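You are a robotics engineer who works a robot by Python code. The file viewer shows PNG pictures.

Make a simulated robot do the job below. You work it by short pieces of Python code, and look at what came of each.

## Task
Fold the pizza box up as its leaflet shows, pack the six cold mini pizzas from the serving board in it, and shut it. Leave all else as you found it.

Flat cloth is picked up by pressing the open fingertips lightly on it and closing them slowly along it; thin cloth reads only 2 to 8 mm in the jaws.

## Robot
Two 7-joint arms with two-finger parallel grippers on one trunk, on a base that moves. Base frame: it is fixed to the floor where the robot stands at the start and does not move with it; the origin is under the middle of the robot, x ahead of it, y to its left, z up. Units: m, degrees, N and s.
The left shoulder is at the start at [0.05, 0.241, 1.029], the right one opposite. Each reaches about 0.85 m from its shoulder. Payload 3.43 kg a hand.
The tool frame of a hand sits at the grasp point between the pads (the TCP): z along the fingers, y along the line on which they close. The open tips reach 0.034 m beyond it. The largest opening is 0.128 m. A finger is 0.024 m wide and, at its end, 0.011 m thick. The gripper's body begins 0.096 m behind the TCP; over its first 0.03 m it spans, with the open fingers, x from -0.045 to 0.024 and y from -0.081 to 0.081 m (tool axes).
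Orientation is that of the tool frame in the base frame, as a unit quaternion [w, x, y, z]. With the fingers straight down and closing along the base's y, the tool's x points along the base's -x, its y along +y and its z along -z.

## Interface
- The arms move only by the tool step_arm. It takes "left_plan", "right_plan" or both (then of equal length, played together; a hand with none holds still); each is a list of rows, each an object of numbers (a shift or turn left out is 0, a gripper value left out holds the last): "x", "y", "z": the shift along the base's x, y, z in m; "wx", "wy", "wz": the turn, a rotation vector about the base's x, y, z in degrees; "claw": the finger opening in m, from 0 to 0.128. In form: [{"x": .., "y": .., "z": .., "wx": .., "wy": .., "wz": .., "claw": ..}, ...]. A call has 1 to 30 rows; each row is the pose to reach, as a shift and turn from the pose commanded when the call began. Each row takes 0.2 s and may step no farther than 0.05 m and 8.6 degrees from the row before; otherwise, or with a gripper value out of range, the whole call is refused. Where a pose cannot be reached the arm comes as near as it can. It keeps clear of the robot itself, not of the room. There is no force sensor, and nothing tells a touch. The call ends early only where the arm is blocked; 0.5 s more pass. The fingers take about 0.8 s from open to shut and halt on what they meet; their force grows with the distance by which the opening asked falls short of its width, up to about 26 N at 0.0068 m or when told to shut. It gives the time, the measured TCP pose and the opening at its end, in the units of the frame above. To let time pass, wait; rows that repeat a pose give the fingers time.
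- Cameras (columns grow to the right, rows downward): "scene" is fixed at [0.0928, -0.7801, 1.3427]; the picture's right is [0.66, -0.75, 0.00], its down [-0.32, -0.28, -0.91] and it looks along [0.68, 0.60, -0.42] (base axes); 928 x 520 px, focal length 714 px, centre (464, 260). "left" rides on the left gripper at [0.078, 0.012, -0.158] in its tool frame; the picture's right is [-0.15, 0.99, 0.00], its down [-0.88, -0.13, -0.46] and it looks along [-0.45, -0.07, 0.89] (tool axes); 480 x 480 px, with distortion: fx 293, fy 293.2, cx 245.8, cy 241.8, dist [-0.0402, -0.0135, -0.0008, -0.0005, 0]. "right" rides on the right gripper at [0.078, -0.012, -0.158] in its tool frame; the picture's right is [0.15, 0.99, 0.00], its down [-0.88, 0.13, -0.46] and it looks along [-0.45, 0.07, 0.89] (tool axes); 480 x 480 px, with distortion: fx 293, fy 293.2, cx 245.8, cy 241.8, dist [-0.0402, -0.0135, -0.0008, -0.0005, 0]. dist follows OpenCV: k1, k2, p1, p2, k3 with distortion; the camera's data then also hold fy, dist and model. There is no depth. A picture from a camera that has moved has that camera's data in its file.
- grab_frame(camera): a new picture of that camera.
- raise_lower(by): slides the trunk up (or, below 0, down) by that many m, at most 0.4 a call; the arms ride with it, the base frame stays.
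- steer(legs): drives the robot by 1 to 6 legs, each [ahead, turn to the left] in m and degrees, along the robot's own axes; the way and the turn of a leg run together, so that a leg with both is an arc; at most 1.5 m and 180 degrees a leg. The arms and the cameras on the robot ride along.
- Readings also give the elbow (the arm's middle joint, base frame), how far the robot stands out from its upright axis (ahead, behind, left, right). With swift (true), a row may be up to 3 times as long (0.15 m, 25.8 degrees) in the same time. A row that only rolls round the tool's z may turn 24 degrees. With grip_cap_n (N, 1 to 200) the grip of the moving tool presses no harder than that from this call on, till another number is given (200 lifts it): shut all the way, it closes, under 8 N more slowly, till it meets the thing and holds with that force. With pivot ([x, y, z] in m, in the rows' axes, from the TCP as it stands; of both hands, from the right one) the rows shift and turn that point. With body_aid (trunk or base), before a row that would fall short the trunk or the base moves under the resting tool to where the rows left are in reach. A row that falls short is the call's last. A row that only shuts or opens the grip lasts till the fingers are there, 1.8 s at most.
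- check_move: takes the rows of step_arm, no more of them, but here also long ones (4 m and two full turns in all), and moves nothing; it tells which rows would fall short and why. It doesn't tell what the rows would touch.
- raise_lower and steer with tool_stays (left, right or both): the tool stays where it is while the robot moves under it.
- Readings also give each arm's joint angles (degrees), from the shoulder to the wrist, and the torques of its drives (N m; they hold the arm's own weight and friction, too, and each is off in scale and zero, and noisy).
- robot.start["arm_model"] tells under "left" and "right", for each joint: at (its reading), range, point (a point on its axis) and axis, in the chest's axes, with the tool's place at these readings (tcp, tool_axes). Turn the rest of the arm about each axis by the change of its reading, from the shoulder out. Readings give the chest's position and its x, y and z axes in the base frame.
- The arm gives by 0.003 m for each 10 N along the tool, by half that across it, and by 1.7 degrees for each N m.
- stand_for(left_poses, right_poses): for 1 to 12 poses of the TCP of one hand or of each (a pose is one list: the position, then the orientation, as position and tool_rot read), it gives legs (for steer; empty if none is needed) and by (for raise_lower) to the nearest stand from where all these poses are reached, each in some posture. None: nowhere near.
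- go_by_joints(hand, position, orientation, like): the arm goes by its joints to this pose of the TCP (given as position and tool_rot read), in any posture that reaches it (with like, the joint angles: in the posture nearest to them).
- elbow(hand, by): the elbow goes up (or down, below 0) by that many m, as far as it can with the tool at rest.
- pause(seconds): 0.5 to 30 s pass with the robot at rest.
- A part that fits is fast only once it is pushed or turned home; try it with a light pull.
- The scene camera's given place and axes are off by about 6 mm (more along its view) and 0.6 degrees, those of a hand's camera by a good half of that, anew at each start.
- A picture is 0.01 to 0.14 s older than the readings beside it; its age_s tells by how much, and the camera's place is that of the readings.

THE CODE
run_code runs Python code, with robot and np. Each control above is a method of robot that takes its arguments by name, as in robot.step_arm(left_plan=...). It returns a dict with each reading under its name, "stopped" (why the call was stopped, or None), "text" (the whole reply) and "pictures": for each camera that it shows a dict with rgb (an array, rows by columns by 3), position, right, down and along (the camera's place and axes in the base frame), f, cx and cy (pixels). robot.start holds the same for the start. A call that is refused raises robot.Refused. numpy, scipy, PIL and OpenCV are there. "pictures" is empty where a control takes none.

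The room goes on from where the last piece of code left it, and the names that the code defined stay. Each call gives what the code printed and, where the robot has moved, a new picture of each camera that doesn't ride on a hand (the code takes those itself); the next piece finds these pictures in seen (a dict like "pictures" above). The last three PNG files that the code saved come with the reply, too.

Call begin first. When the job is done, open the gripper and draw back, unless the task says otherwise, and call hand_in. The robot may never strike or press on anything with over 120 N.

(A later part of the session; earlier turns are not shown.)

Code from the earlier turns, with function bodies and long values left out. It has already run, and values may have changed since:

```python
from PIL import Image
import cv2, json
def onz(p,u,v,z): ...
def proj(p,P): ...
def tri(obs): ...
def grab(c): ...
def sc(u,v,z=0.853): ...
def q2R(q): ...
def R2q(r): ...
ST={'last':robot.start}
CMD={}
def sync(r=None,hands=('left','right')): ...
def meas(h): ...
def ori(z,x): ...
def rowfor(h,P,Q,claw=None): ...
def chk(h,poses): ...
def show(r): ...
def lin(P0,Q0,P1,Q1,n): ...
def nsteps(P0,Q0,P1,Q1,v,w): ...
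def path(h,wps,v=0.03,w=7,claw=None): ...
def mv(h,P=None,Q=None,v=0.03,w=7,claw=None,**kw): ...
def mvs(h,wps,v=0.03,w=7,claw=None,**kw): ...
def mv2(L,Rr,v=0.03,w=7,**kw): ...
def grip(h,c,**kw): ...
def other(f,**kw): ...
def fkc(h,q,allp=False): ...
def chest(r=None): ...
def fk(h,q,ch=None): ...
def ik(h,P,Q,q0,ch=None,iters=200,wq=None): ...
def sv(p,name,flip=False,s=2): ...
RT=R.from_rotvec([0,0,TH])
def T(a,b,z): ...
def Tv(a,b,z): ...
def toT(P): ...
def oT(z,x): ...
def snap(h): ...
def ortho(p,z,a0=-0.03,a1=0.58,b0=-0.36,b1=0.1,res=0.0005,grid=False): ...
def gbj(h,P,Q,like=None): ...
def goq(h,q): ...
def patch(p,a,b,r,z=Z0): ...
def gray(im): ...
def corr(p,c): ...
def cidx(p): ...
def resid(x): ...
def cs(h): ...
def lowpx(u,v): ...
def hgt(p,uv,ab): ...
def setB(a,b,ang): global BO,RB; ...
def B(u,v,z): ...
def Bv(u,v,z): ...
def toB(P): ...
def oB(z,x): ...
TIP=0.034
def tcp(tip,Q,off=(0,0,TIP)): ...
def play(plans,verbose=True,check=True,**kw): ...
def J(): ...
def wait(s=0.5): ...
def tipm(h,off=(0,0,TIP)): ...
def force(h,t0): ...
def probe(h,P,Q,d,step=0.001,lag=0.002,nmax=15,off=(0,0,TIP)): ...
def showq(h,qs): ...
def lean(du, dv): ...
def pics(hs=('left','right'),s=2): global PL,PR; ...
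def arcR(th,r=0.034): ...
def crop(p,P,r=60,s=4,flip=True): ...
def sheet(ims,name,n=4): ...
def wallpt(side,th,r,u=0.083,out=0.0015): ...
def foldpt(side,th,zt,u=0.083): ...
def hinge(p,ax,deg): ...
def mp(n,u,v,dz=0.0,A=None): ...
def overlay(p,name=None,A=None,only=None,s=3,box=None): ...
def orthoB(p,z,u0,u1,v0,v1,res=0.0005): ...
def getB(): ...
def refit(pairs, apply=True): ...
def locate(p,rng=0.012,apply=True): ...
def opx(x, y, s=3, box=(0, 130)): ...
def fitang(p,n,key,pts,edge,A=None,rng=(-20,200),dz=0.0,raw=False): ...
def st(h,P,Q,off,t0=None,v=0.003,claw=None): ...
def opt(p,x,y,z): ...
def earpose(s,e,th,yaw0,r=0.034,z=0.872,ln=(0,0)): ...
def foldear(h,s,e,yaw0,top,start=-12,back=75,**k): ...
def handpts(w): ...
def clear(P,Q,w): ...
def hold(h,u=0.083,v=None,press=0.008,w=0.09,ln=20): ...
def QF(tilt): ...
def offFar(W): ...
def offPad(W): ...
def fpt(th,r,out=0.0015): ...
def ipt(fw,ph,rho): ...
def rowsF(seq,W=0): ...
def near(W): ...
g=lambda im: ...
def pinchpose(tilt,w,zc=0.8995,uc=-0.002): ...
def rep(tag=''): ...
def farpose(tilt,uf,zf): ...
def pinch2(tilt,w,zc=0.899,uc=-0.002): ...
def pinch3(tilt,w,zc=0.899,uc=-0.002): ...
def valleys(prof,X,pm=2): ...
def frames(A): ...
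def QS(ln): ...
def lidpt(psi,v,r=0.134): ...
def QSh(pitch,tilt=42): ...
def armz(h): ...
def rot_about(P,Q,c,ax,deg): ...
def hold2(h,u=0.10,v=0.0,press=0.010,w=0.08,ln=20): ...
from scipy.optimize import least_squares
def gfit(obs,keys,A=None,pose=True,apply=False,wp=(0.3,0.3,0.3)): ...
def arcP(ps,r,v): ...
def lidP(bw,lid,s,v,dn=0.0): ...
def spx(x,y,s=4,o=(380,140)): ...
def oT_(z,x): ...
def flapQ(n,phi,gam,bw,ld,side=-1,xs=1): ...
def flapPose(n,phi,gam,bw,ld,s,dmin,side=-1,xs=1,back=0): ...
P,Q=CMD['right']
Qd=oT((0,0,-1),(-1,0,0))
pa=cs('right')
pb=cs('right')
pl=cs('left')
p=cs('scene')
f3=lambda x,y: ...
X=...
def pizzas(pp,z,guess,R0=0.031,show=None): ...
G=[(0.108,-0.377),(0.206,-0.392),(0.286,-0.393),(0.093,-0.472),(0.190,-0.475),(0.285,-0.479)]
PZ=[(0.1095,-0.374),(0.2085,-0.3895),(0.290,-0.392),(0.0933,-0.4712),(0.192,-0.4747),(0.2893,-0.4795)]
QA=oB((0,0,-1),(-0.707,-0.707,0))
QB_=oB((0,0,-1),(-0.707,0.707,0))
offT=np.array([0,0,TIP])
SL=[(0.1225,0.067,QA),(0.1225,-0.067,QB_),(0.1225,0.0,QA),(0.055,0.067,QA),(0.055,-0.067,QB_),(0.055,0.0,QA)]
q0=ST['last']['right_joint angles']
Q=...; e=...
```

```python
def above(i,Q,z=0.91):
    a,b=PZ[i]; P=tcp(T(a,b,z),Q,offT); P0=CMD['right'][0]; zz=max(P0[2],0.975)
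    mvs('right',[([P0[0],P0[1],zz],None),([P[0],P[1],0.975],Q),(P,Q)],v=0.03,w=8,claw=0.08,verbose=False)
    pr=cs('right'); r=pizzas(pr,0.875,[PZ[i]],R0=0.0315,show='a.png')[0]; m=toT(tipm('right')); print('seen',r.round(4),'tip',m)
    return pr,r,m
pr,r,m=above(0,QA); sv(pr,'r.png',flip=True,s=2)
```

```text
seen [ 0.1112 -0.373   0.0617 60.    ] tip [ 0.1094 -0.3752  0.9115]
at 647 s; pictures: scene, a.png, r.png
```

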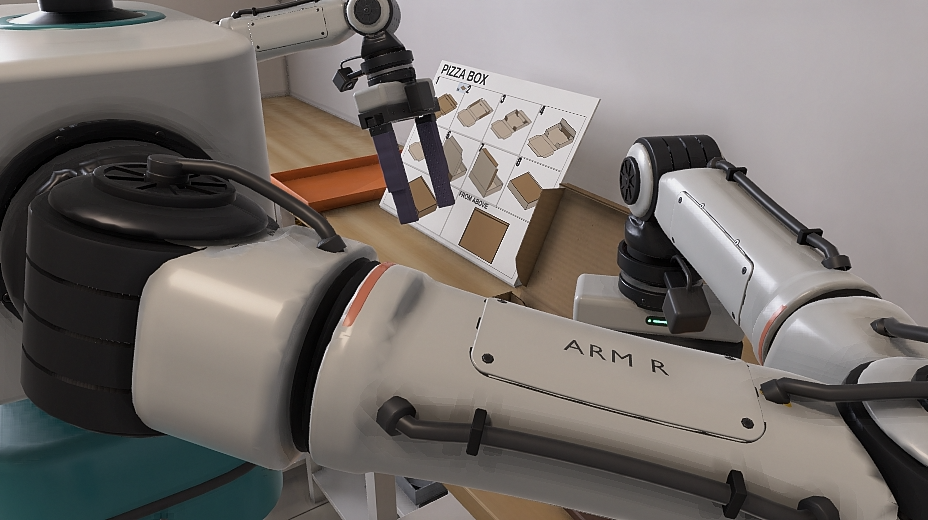

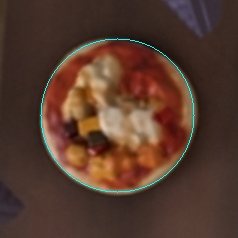

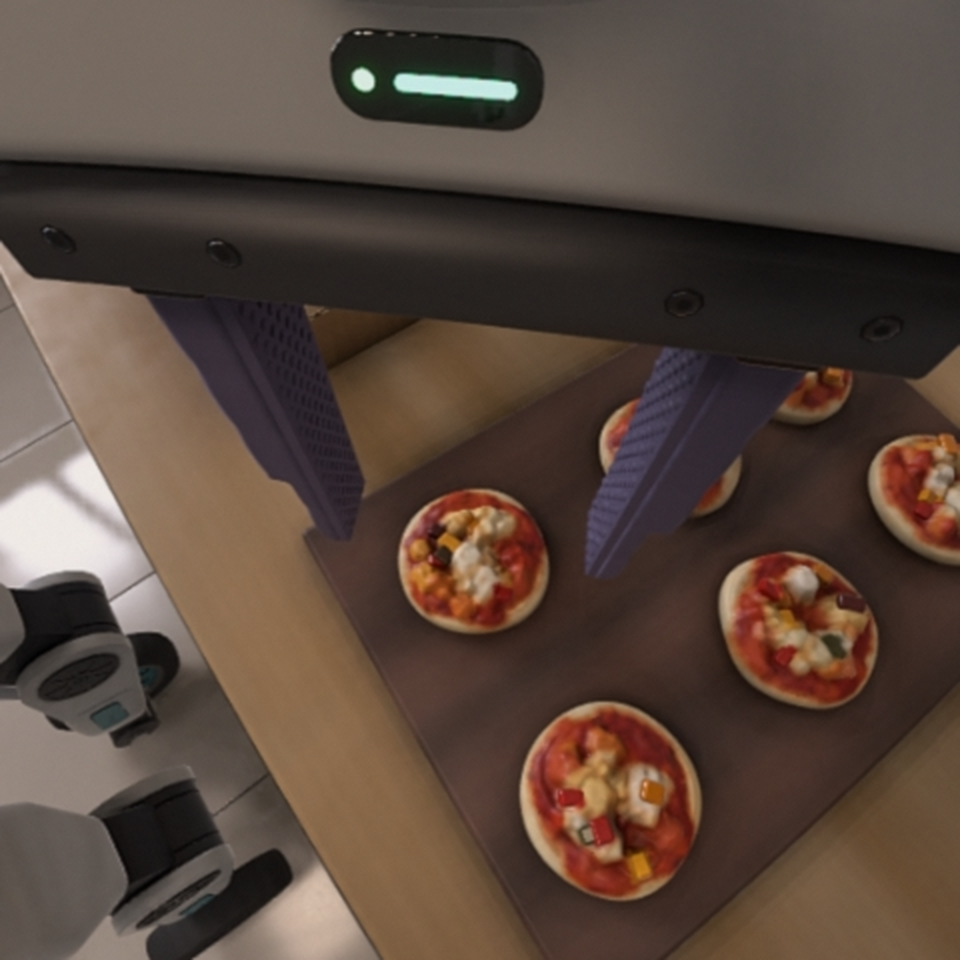

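```python
a,b=0.1105,-0.3728
mv('right',tcp(T(a,b,0.879),QA,offT),QA,v=0.008,verbose=False); t0=np.array(ST['last']['right_joint torques'])
for z in (0.876,0.874,0.872,0.870,0.868):
    m=st('right',T(a,b,z),QA,offT,t0)
    if force('right',t0)[2]>4: break
pr=cs('right'); sv(pr,'r.png',flip=True,s=2)
```

```text
cmd [ 0.0449 -0.2411  0.876 ] got [ 0.0441 -0.2421  0.8756] F [-1.2 -1.2  2. ] 0.0804
cmd [ 0.0449 -0.2411  0.874 ] got [ 0.0436 -0.2433  0.8757] F [-0.9 -1.2  1.4] 0.0804
cmd [ 0.0449 -0.2411  0.872 ] got [ 0.0441 -0.241   0.8736] F [-0.9 -0.9  1.3] 0.0804
cmd [ 0.0449 -0.2411  0.87  ] got [ 0.0442 -0.2416  0.8728] F [-0.5 -0.   4.1] 0.0804
at 651 s; pictures: scene, r.png
```

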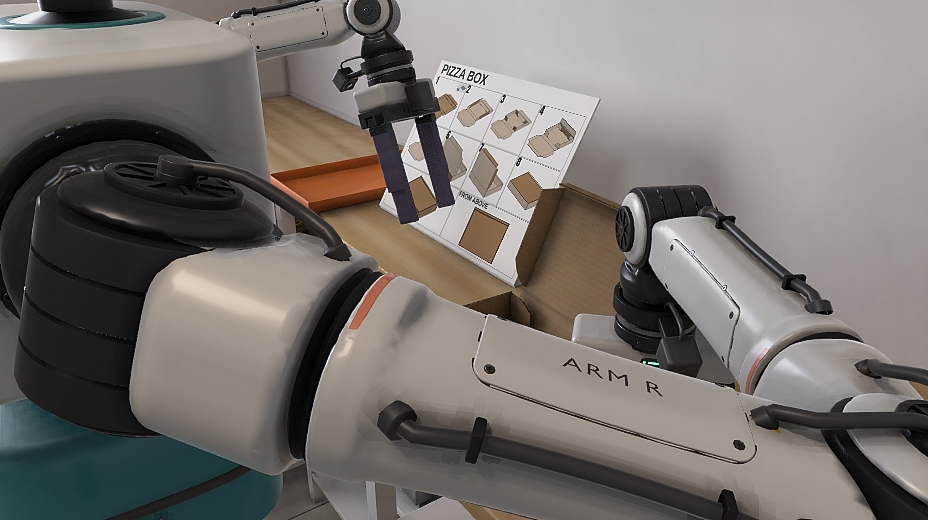

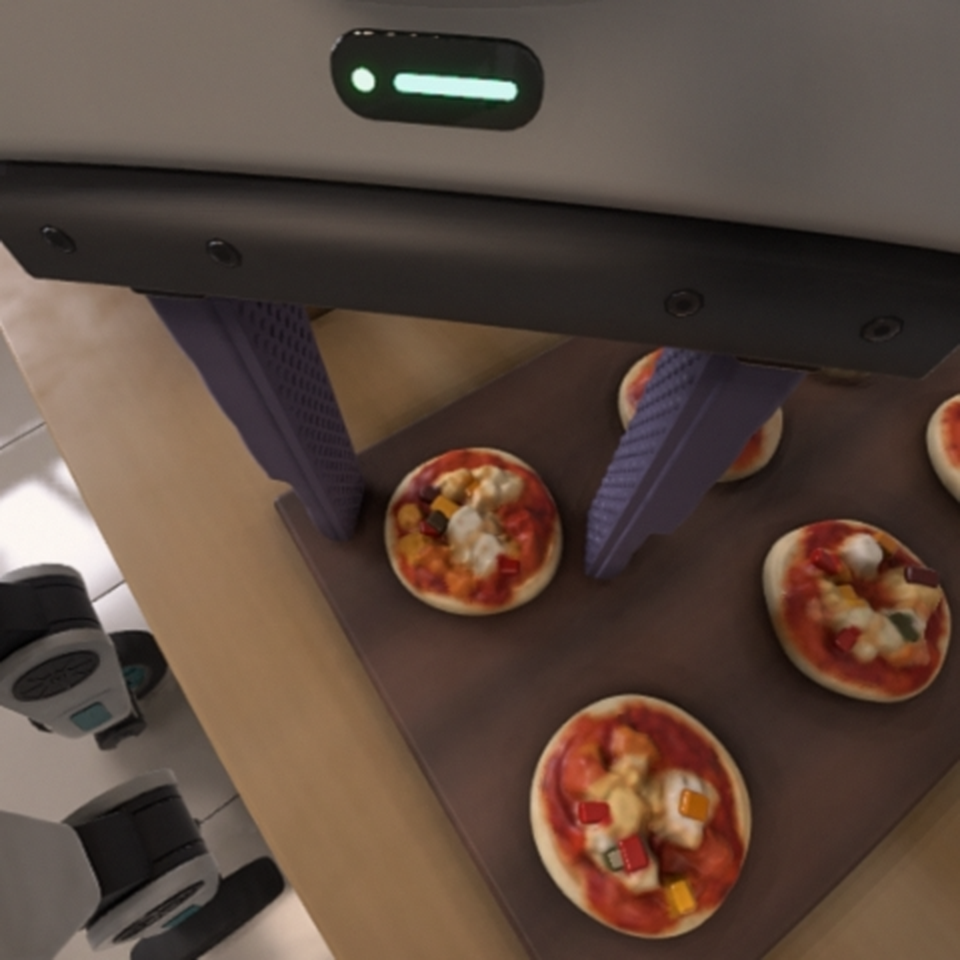

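```python
st('right',T(a,b,0.873),QA,offT,t0)
grip('right',0.0,grip_cap_n=5); wait() if False else None
print(ST['last']['right_width'], toT(tipm('right')))
mv('right',tcp(T(a,b,0.885),QA,offT),QA,v=0.004,verbose=False); mv('right',tcp(T(a,b,0.93),QA,offT),QA,v=0.015)
pr=cs('right'); sv(pr,'r.png',flip=True,s=2)
```

```text
cmd [ 0.0449 -0.2411  0.873 ] got [ 0.0438 -0.2423  0.8742] F [ 0.1  0.2 -1.3] 0.0804
t=653.1 | l [ 0.746  -0.1369  1.0295] w=0.0905 err=[ 0.5  0.1 -0.5] 0.4deg | r [ 0.5709 -0.5675  0.9083] w=0.0602 err=[-1.4 -0.9  1.3] 0.2deg
0.0602 [ 0.1094 -0.3741  0.8743]
t=655.1 | l [ 0.746  -0.1369  1.0294] w=0.0905 err=[ 0.5  0.1 -0.6] 0.4deg | r [ 0.5709 -0.5663  0.9637] w=0.0602 err=[-1.4  0.3 -0.3] 0.2deg
at 655 s; pictures: scene, r.png
```

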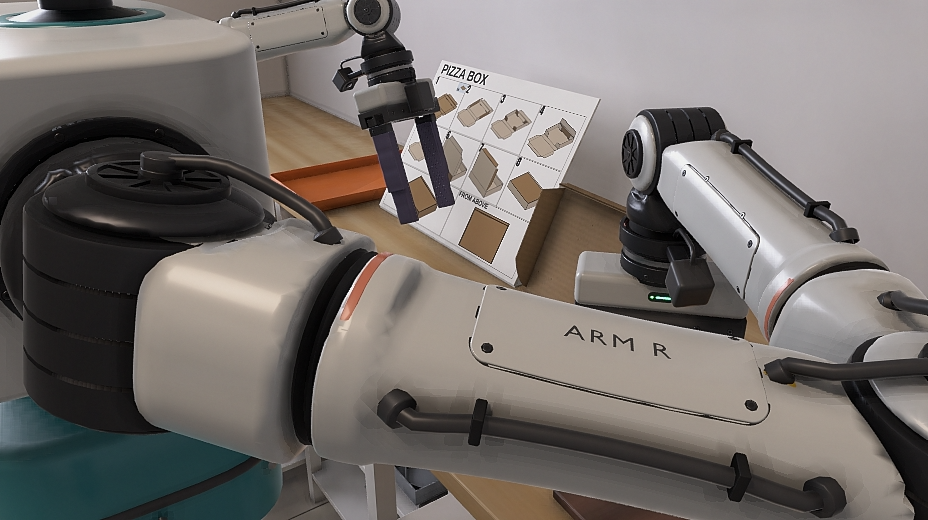

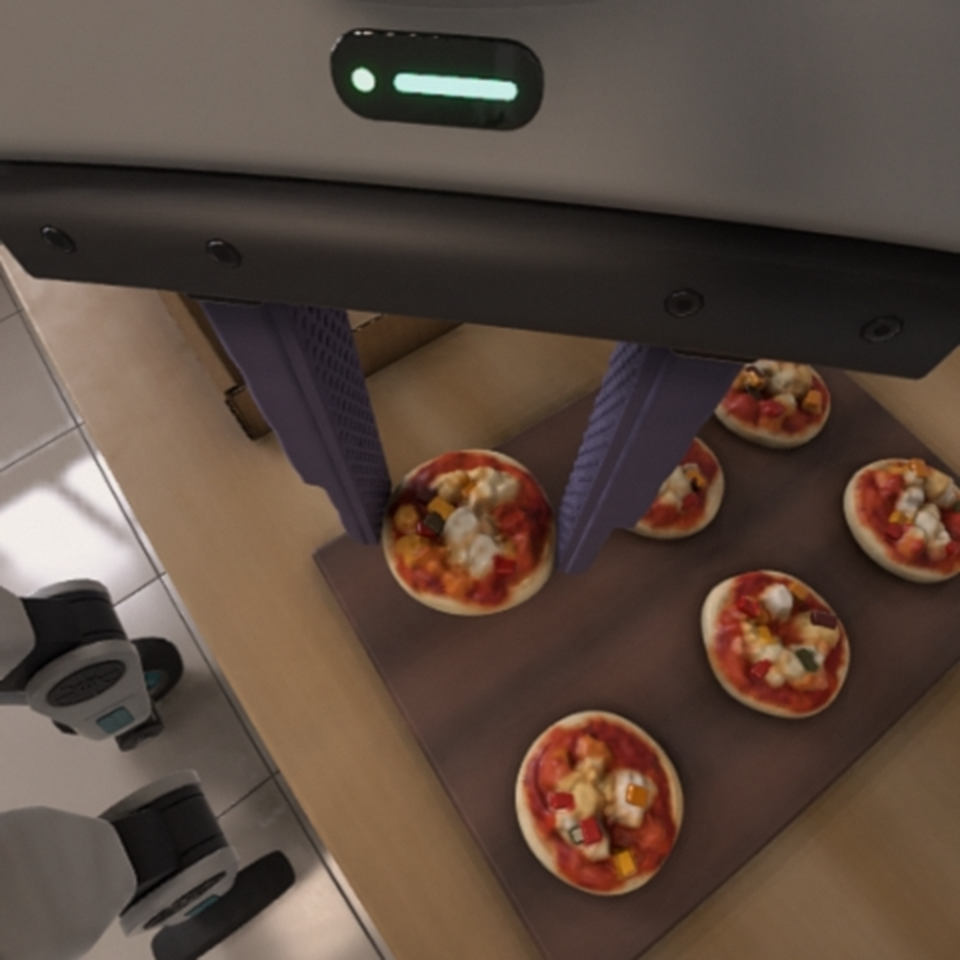

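```python
mv('left',B(0.08,0.255,1.02),oB(lean(5,-25),(-0.3,0.95,0)),v=0.02,verbose=False)
def carry(k):
    u,v,Q=SL[k]; P0=CMD['right'][0]; b0=toB(P0)
    wps=[(tcp(B(min(b0[0],0.10),min(b0[1],-0.2)+0.0,0.935),Q,offT),Q)] if b0[0]>0.10 else []
    wps+=[(tcp(B(min(u,0.10),v,0.935),Q,offT),Q),(tcp(B(u,v,0.912),Q,offT),Q)]
    mvs('right',wps,v=0.025,w=6,verbose=False); print(ST['last']['right_width'],toB(tipm('right')))
carry(0); J()
pr=cs('right'); overlay(pr,'r.png'); pl=cs('left'); overlay(pl,'l.png')
```

```text
0.0602 [0.1209 0.0673 0.9132]
L [75.8, 70.5, -68.4, 100.5, 106.3, -82.6, -43.1] R [81.7, -15.1, -80.6, 48.1, 76.2, -93.3, 17.7]
at 660 s; pictures: scene, r.png, l.png
```

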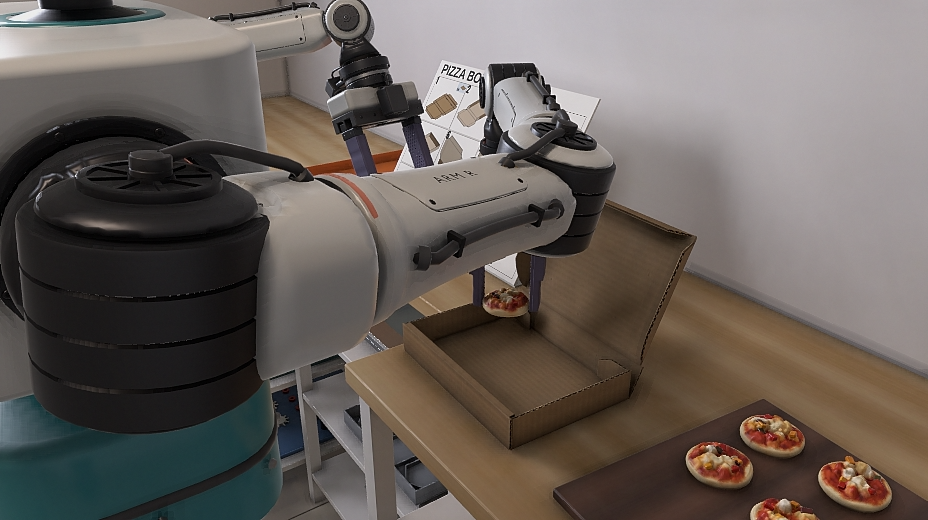

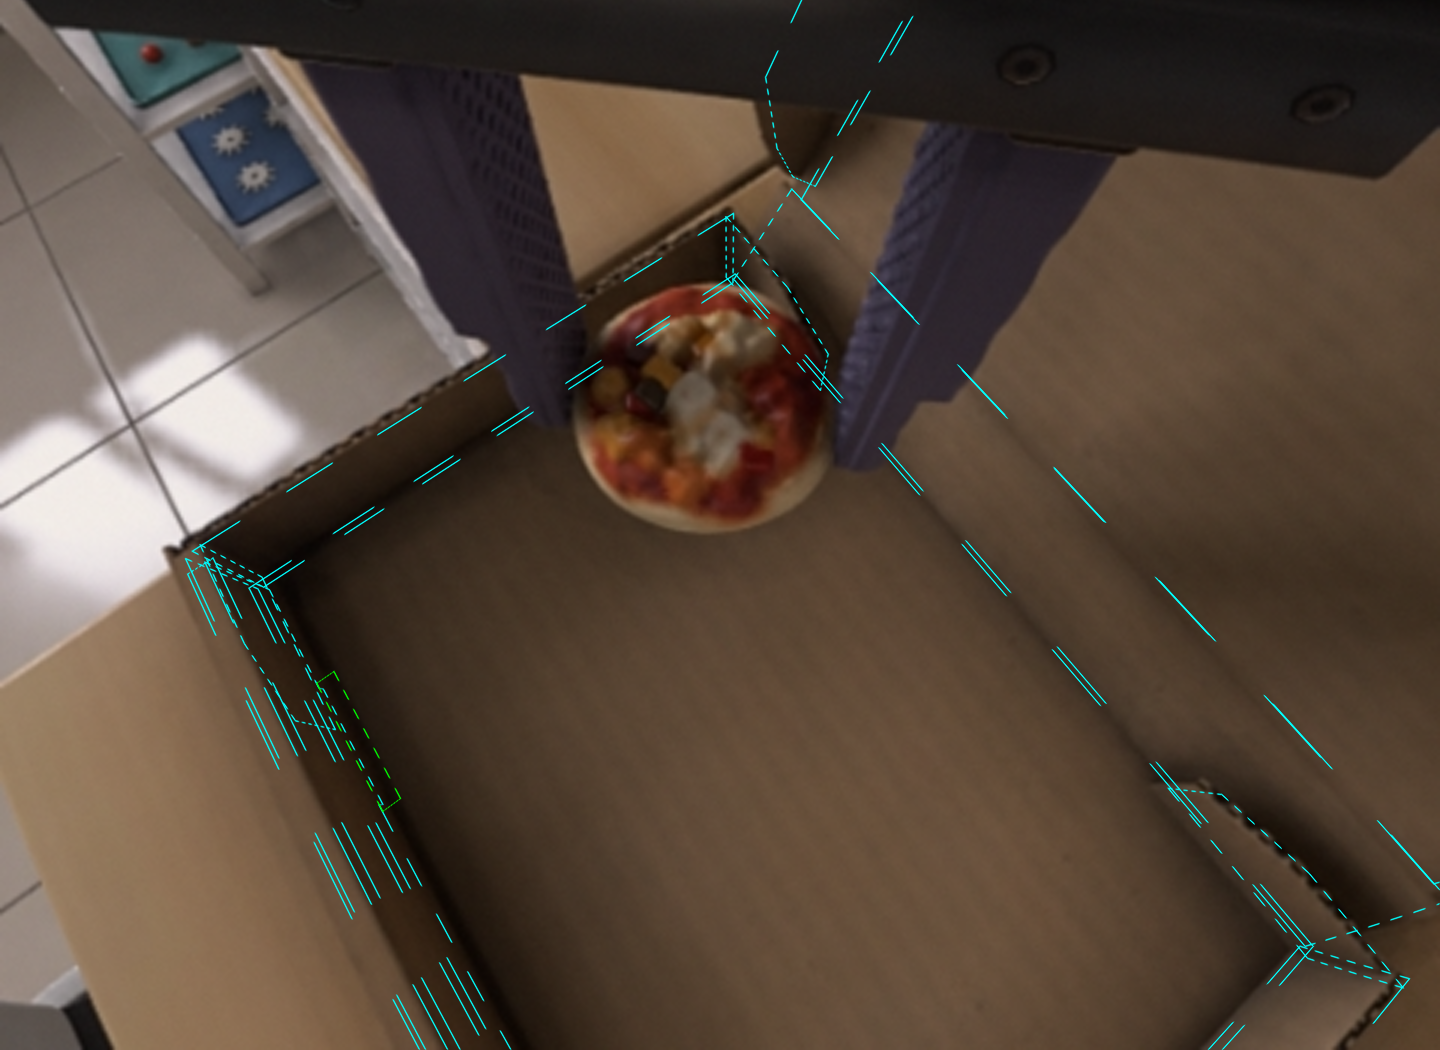

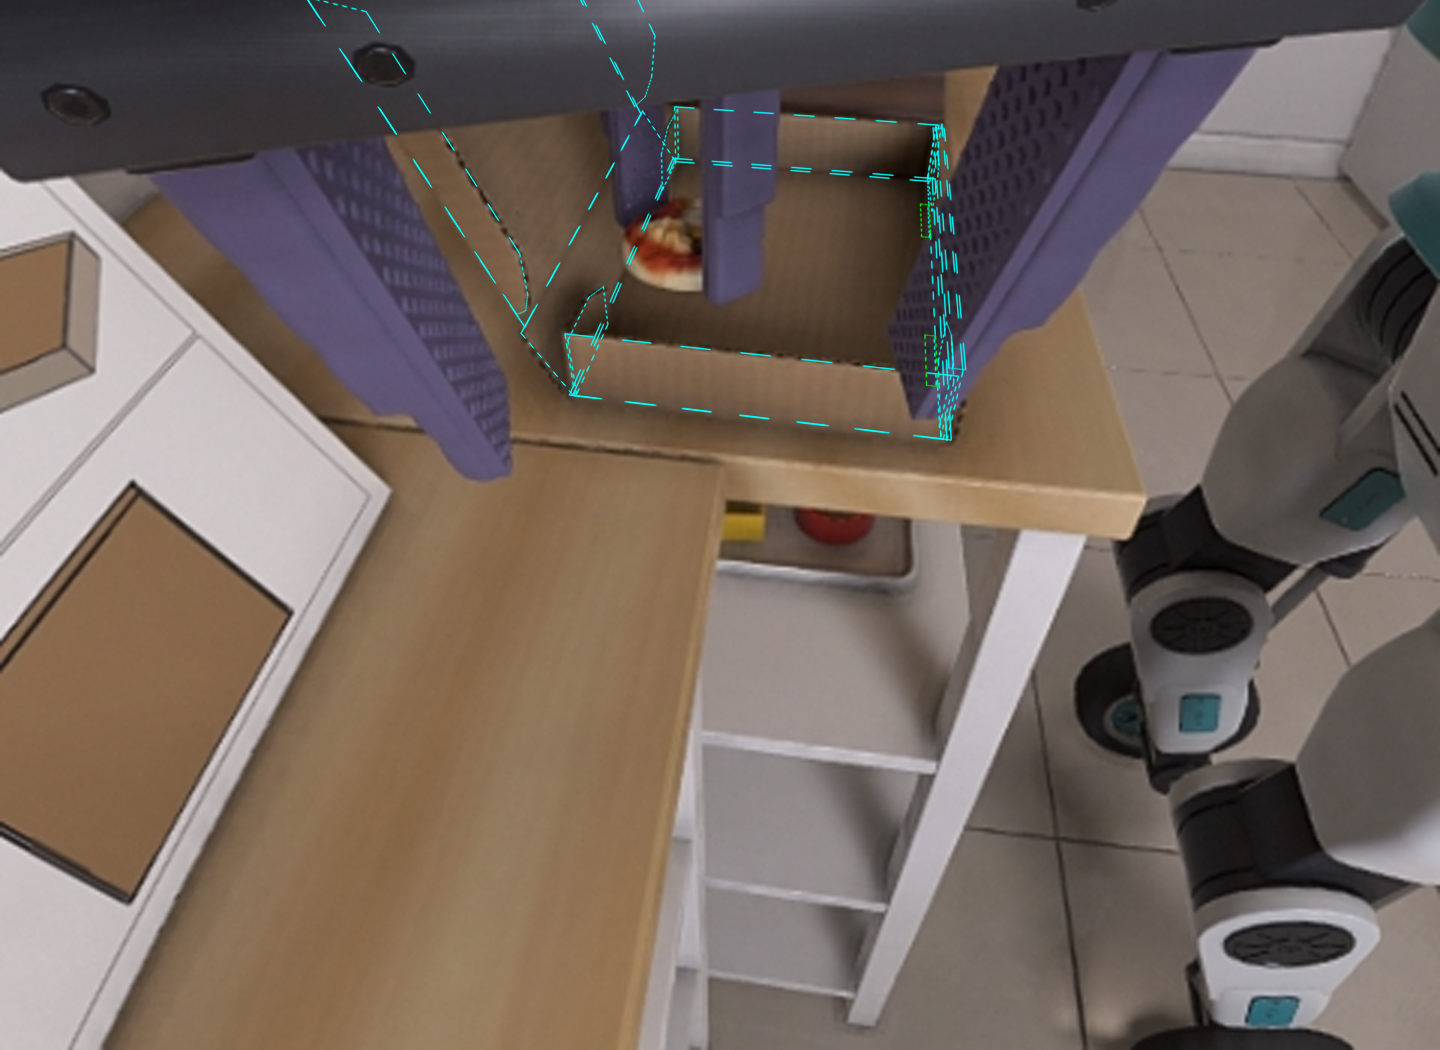

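```python
def place(k,z=0.8645):
    u,v,Q=SL[k]
    mv('right',tcp(B(u,v,0.874),Q,offT),Q,v=0.007,verbose=False); t0=np.array(ST['last']['right_joint torques']); print('at 0.874',toB(tipm('right')))
    st('right',B(u,v,z),Q,offT,t0)
    w=ST['last']['right_width']; grip('right',w+0.0065,verbose=False)
    mv('right',tcp(B(u,v,0.88),Q,offT),Q,v=0.005,verbose=False); mv('right',tcp(B(u,v,0.92),Q,offT),Q,v=0.015,verbose=False)
    print('open',ST['last']['right_width'])
    pr=cs('right'); c=toT(B(u,v,0)); r=pizzas(pr,0.866,[(c[0],c[1])],R0=0.031)[0]; print('placed at',toB(T(r[0],r[1],0.866)).round(4),r[2:].round(4))
    return pr
pr=place(0); overlay(pr,'r.png')
```

```text
at 0.874 [0.1222 0.0659 0.8753]
cmd [0.1225 0.067  0.8645] got [0.1224 0.0656 0.8641] F [ 0.3 -0.6 -0.4] 0.0602
open 0.0672
placed at [0.1194 0.067  0.866 ] [ 0.0611 58.    ]
at 666 s; pictures: scene, r.png
```

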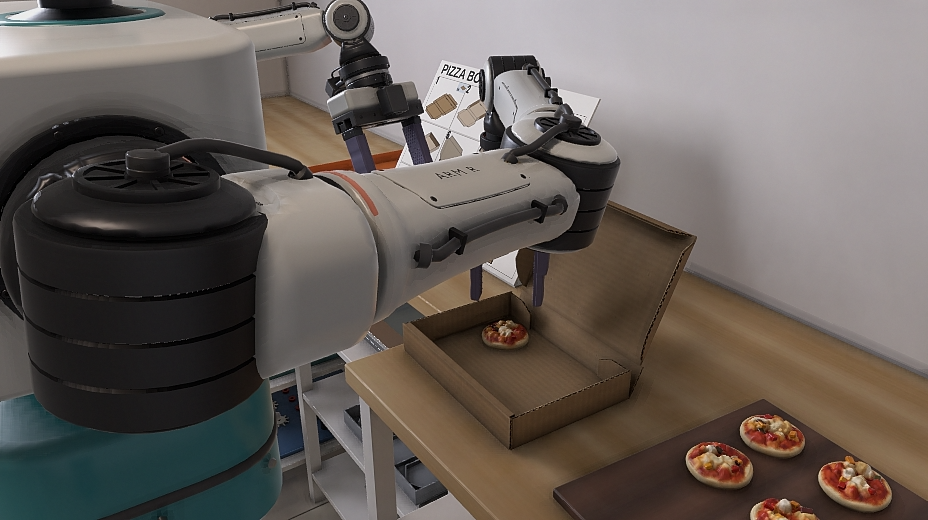

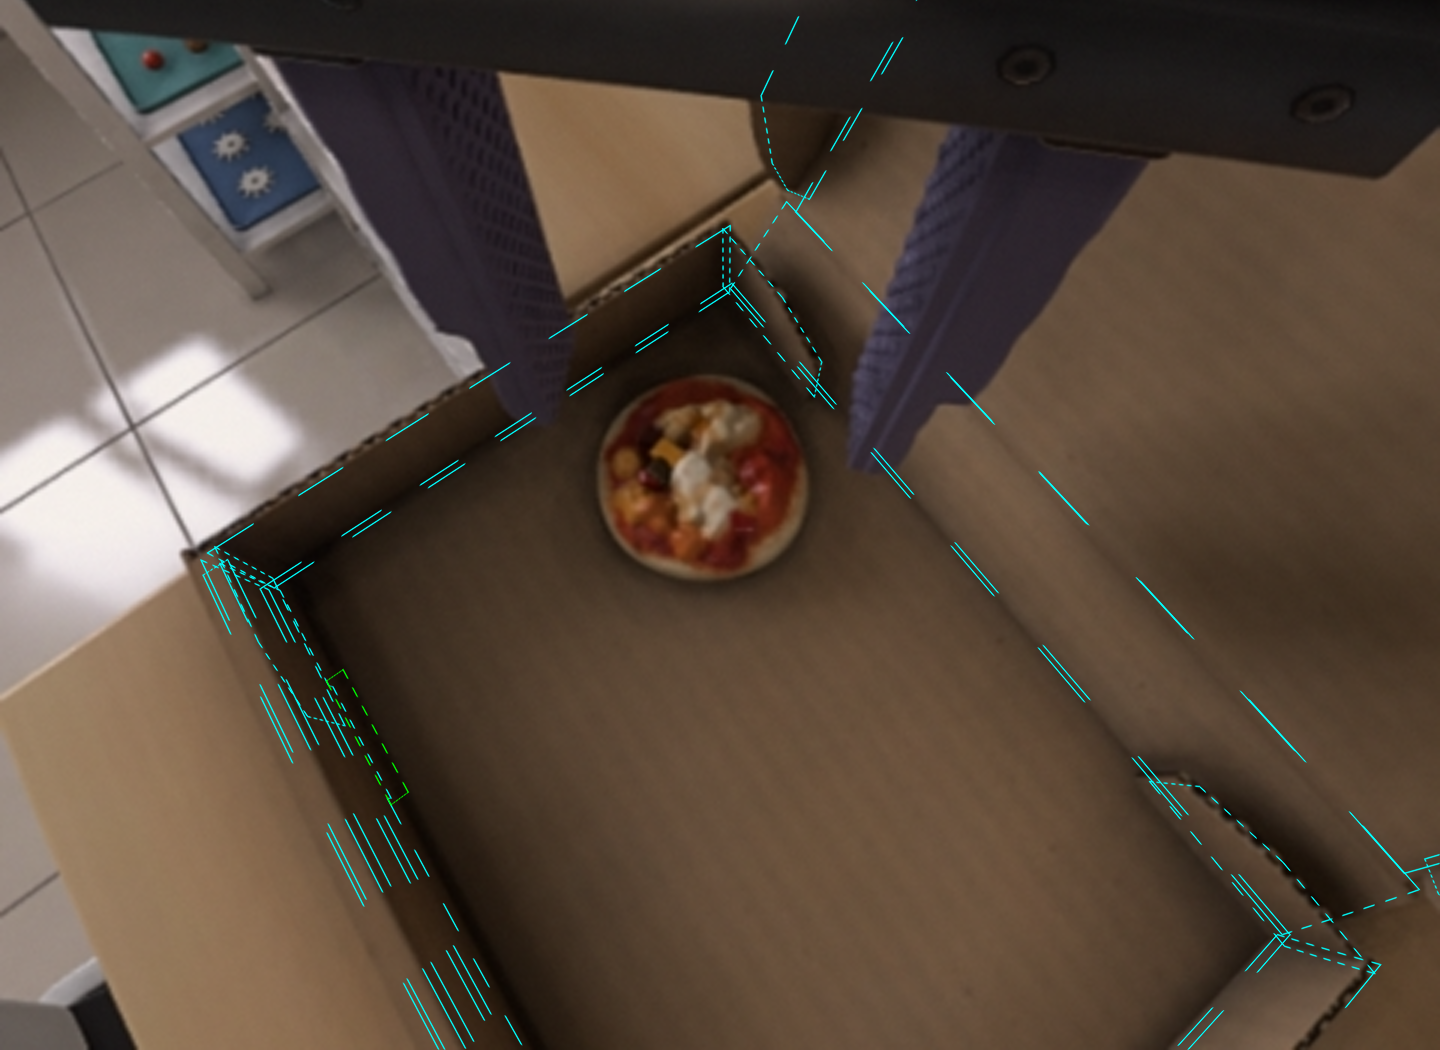

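```python
SL[1]=(0.1225,-0.067,QB_); SL[2]=(0.123,0.0,QA)
def leave():
    b0=toB(tipm('right')); Q=CMD['right'][1]
    mvs('right',[(tcp(B(min(b0[0],0.10),b0[1],0.94),Q,offT),Q),(tcp(B(0.09,-0.2,0.94),Q,offT),Q)],v=0.03,verbose=False)
def pick(i,Q):
    pr,r,m=above(i,Q)
    assert np.hypot(r[0]-PZ[i][0],r[1]-PZ[i][1])<0.006 and r[3]>40
    a,b=r[0]+0.0003,r[1]+0.0005
    mv('right',tcp(T(a,b,0.878),Q,offT),Q,v=0.008,verbose=False); t0=np.array(ST['last']['right_joint torques'])
    st('right',T(a,b,0.872),Q,offT,t0)
    grip('right',0.0,grip_cap_n=5,verbose=False); w=ST['last']['right_width']; print('width',w)
    if not 0.055<w<0.067: raise RuntimeError('odd width')
    mv('right',tcp(T(a,b,0.885),Q,offT),Q,v=0.004,verbose=False); mv('right',tcp(T(a,b,0.935),Q,offT),Q,v=0.015,verbose=False)
    w=ST['last']['right_width']; print('width',w)
    if not 0.055<w<0.067: raise RuntimeError('odd width')
leave(); pick(3,QB_); pr=cs('right'); sv(pr,'r0.png',flip=True,s=2)
carry(1); pr=cs('right'); overlay(pr,'r.png')
```

```text
seen [ 0.0956 -0.4714  0.0622 60.    ] tip [ 0.0923 -0.4727  0.9111]
cmd [ 0.0332 -0.3396  0.872 ] got [ 0.034  -0.342   0.8723] F [-1.  -1.1  1.3] 0.0802
width 0.0601
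width 0.0601
0.0601 [ 0.1222 -0.0679  0.9128]
at 682 s; pictures: scene, a.png, r0.png, r.png
```

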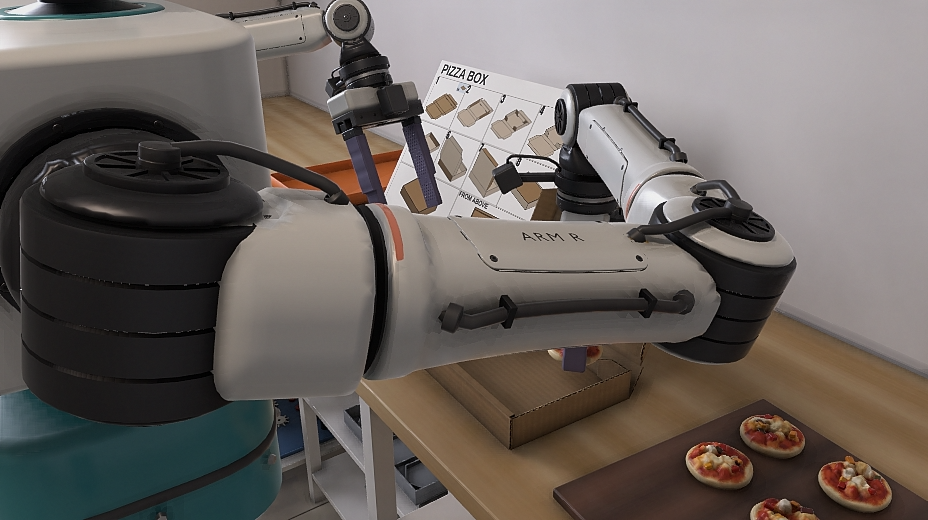

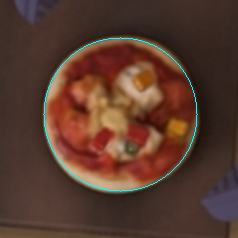

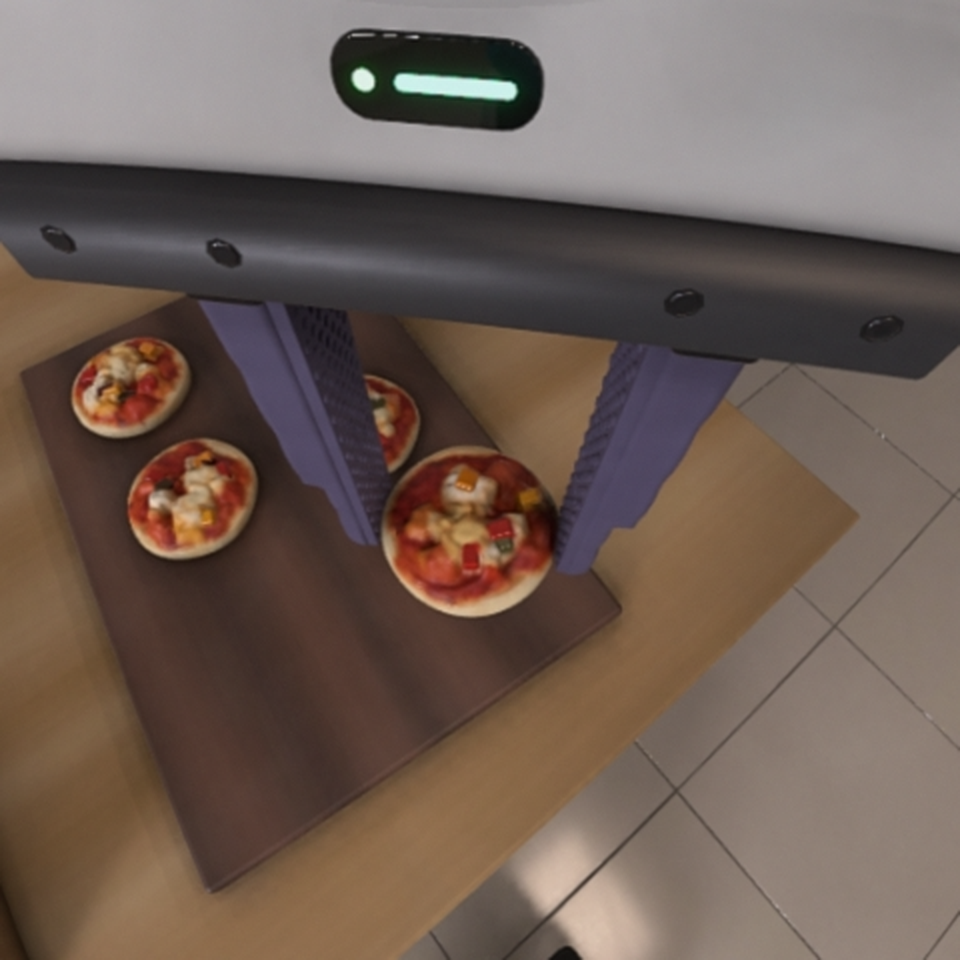

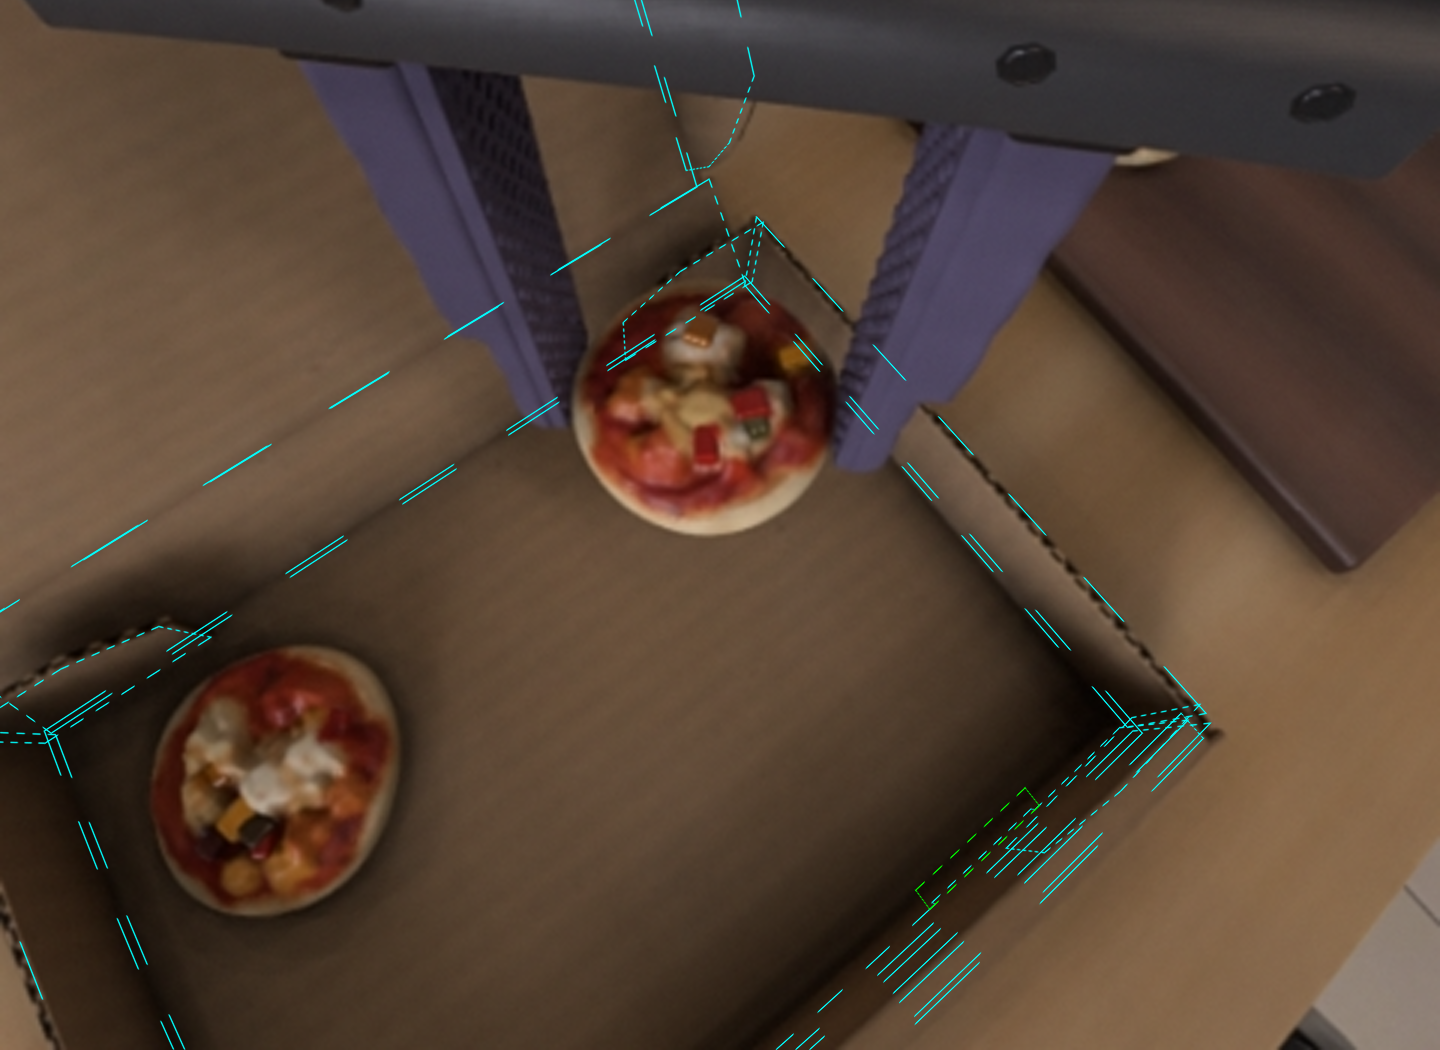

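```python
pr=place(1,0.8632); overlay(pr,'r0.png')
leave(); pick(1,QA)
carry(2); pr=cs('right'); overlay(pr,'r.png')
for uv in [(0.12,0.067),(0.122,-0.067)]:
    c=toT(B(*uv,0)); r=pizzas(pr,0.866,[(c[0],c[1])],R0=0.031)[0]; print(toB(T(r[0],r[1],0.866)).round(4),r[2:].round(4))
```

```text
at 0.874 [ 0.1213 -0.0685  0.8747]
cmd [ 0.1225 -0.067   0.8632] got [ 0.1227 -0.0672  0.8639] F [0.4 0.7 0.9] 0.0601
open 0.0672
placed at [ 0.1231 -0.0662  0.866 ] [ 0.062 55.   ]
seen [ 0.2078 -0.3887  0.0619 60.    ] tip [ 0.2092 -0.3908  0.9089]
cmd [ 0.1429 -0.2536  0.872 ] got [ 0.1423 -0.2548  0.8724] F [ 0.1 -0.4  0. ] 0.0799
width 0.0604
width 0.0604
0.0604 [ 0.122  -0.0008  0.9118]
[0.1149 0.0587 0.866 ] [ 0.0718 26.    ]
[ 0.1212 -0.0648  0.866 ] [ 0.0617 60.    ]
at 703 s; pictures: scene, r0.png, a.png, r.png
```

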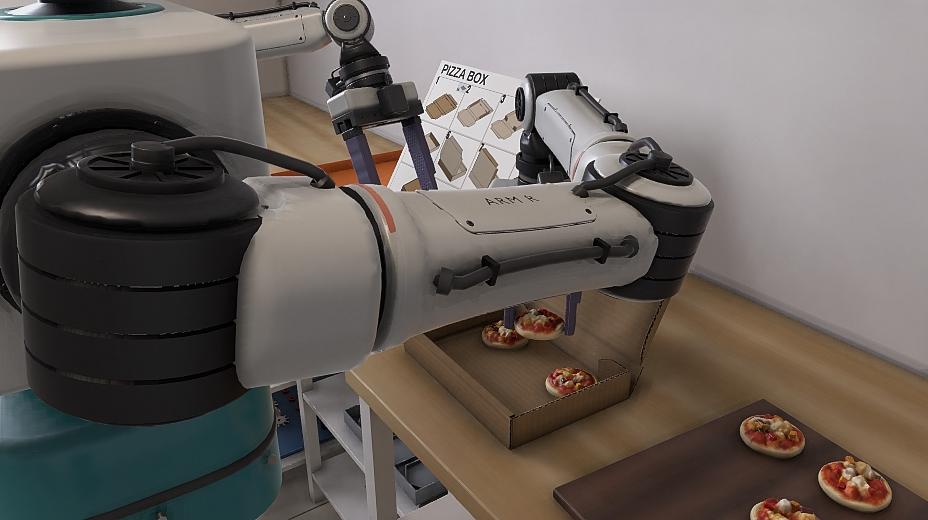

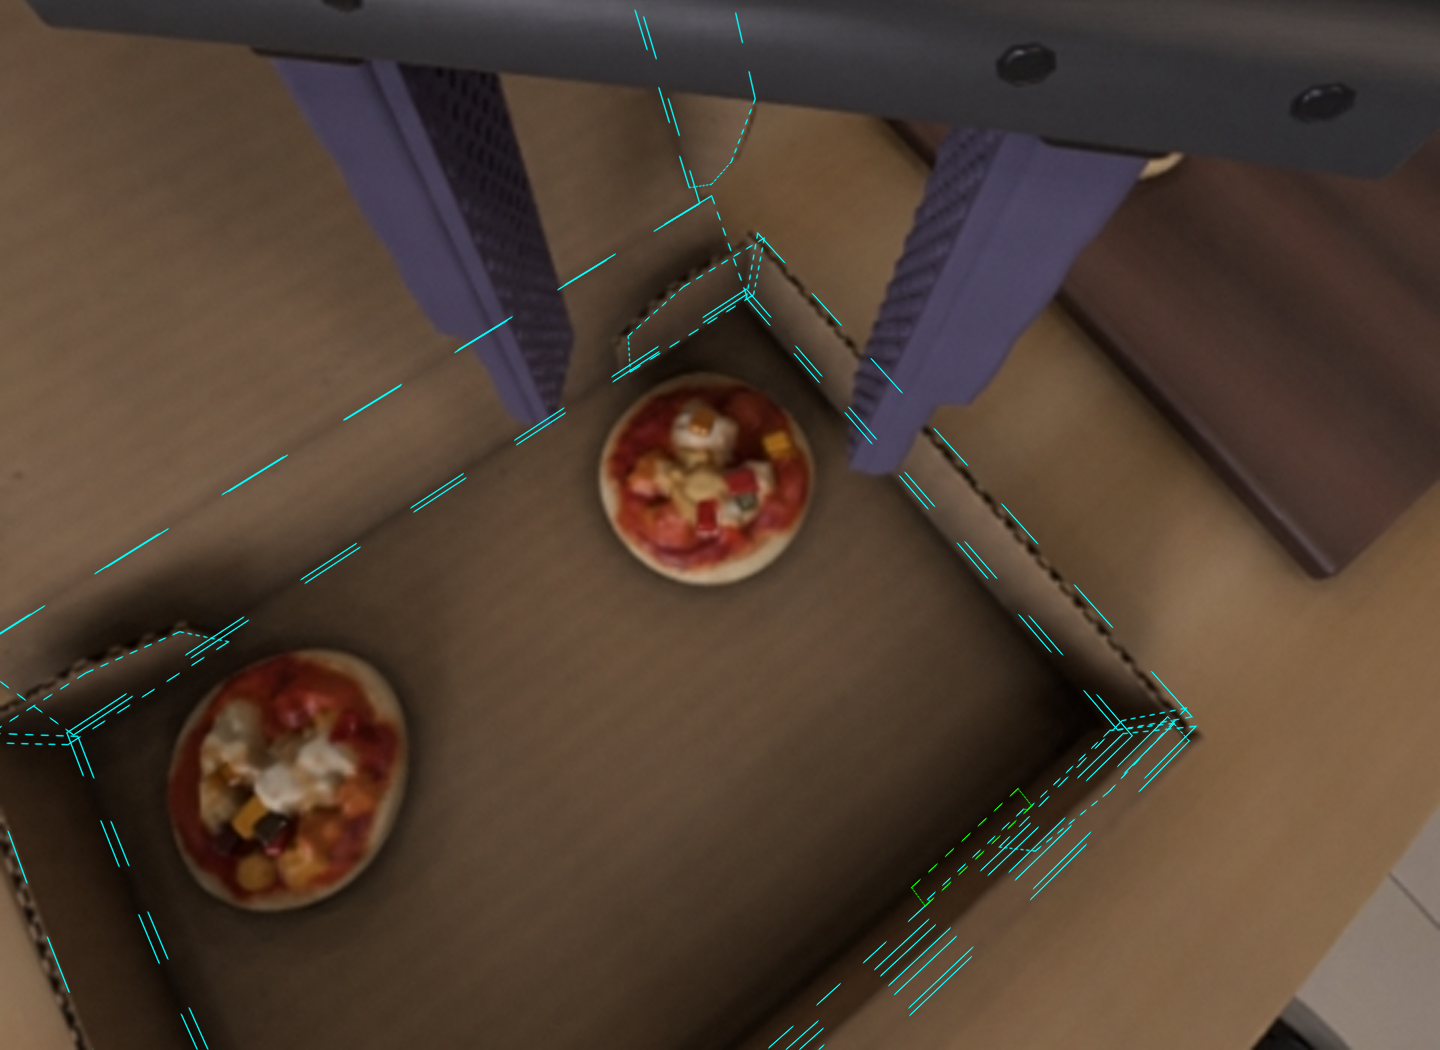

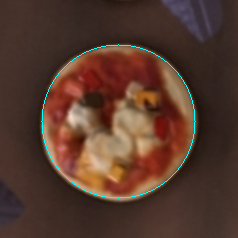

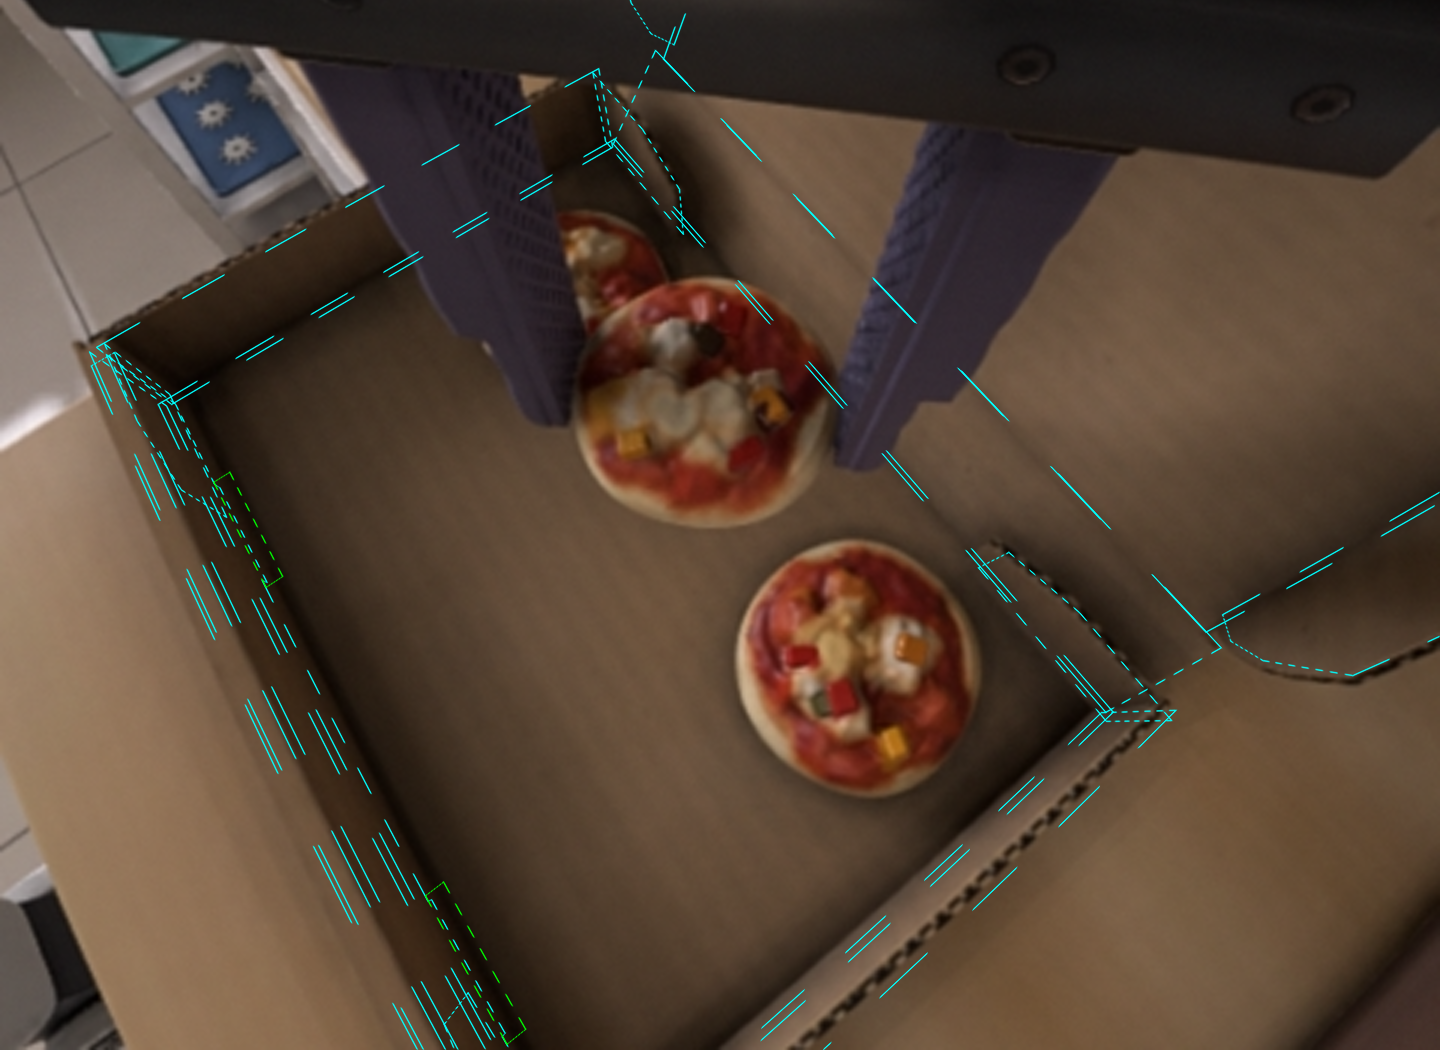

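```python
SL[2]=(0.123,0.001,QA)
pr=place(2,0.8632); overlay(pr,'r0.png')
SL[3]=(0.054,0.067,QA); SL[4]=(0.0555,-0.066,QB_); SL[5]=(0.0555,0.001,QA)
leave(); pick(4,QA)
carry(3); pr=cs('right'); overlay(pr,'r.png')
for uv in [(0.12,0.067),(0.122,0.0),(0.122,-0.067)]:
    c=toT(B(*uv,0)); r=pizzas(pr,0.866,[(c[0],c[1])],R0=0.031)[0]; print(toB(T(r[0],r[1],0.866)).round(4),r[2:].round(4))
```

```text
at 0.874 [0.1238 0.0007 0.8737]
cmd [0.123  0.001  0.8632] got [ 0.1232 -0.0004  0.8643] F [-0.5 -1.4  1. ] 0.0604
open 0.0673
placed at [0.1219 0.0008 0.866 ] [ 0.0618 60.    ]
seen [ 0.1907 -0.4736  0.061  60.    ] tip [ 0.1911 -0.4762  0.9106]
cmd [ 0.1283 -0.339   0.872 ] got [ 0.1279 -0.3408  0.872 ] F [-0.2 -0.1  0.9] 0.0803
width 0.0604
width 0.0604
0.0604 [0.0534 0.0658 0.9126]
[0.1203 0.0666 0.866 ] [ 0.0618 28.    ]
[0.1218 0.0006 0.866 ] [ 0.0623 60.    ]
[ 0.1205 -0.0665  0.866 ] [ 0.0626 59.    ]
at 724 s; pictures: scene, r0.png, a.png, r.png
```

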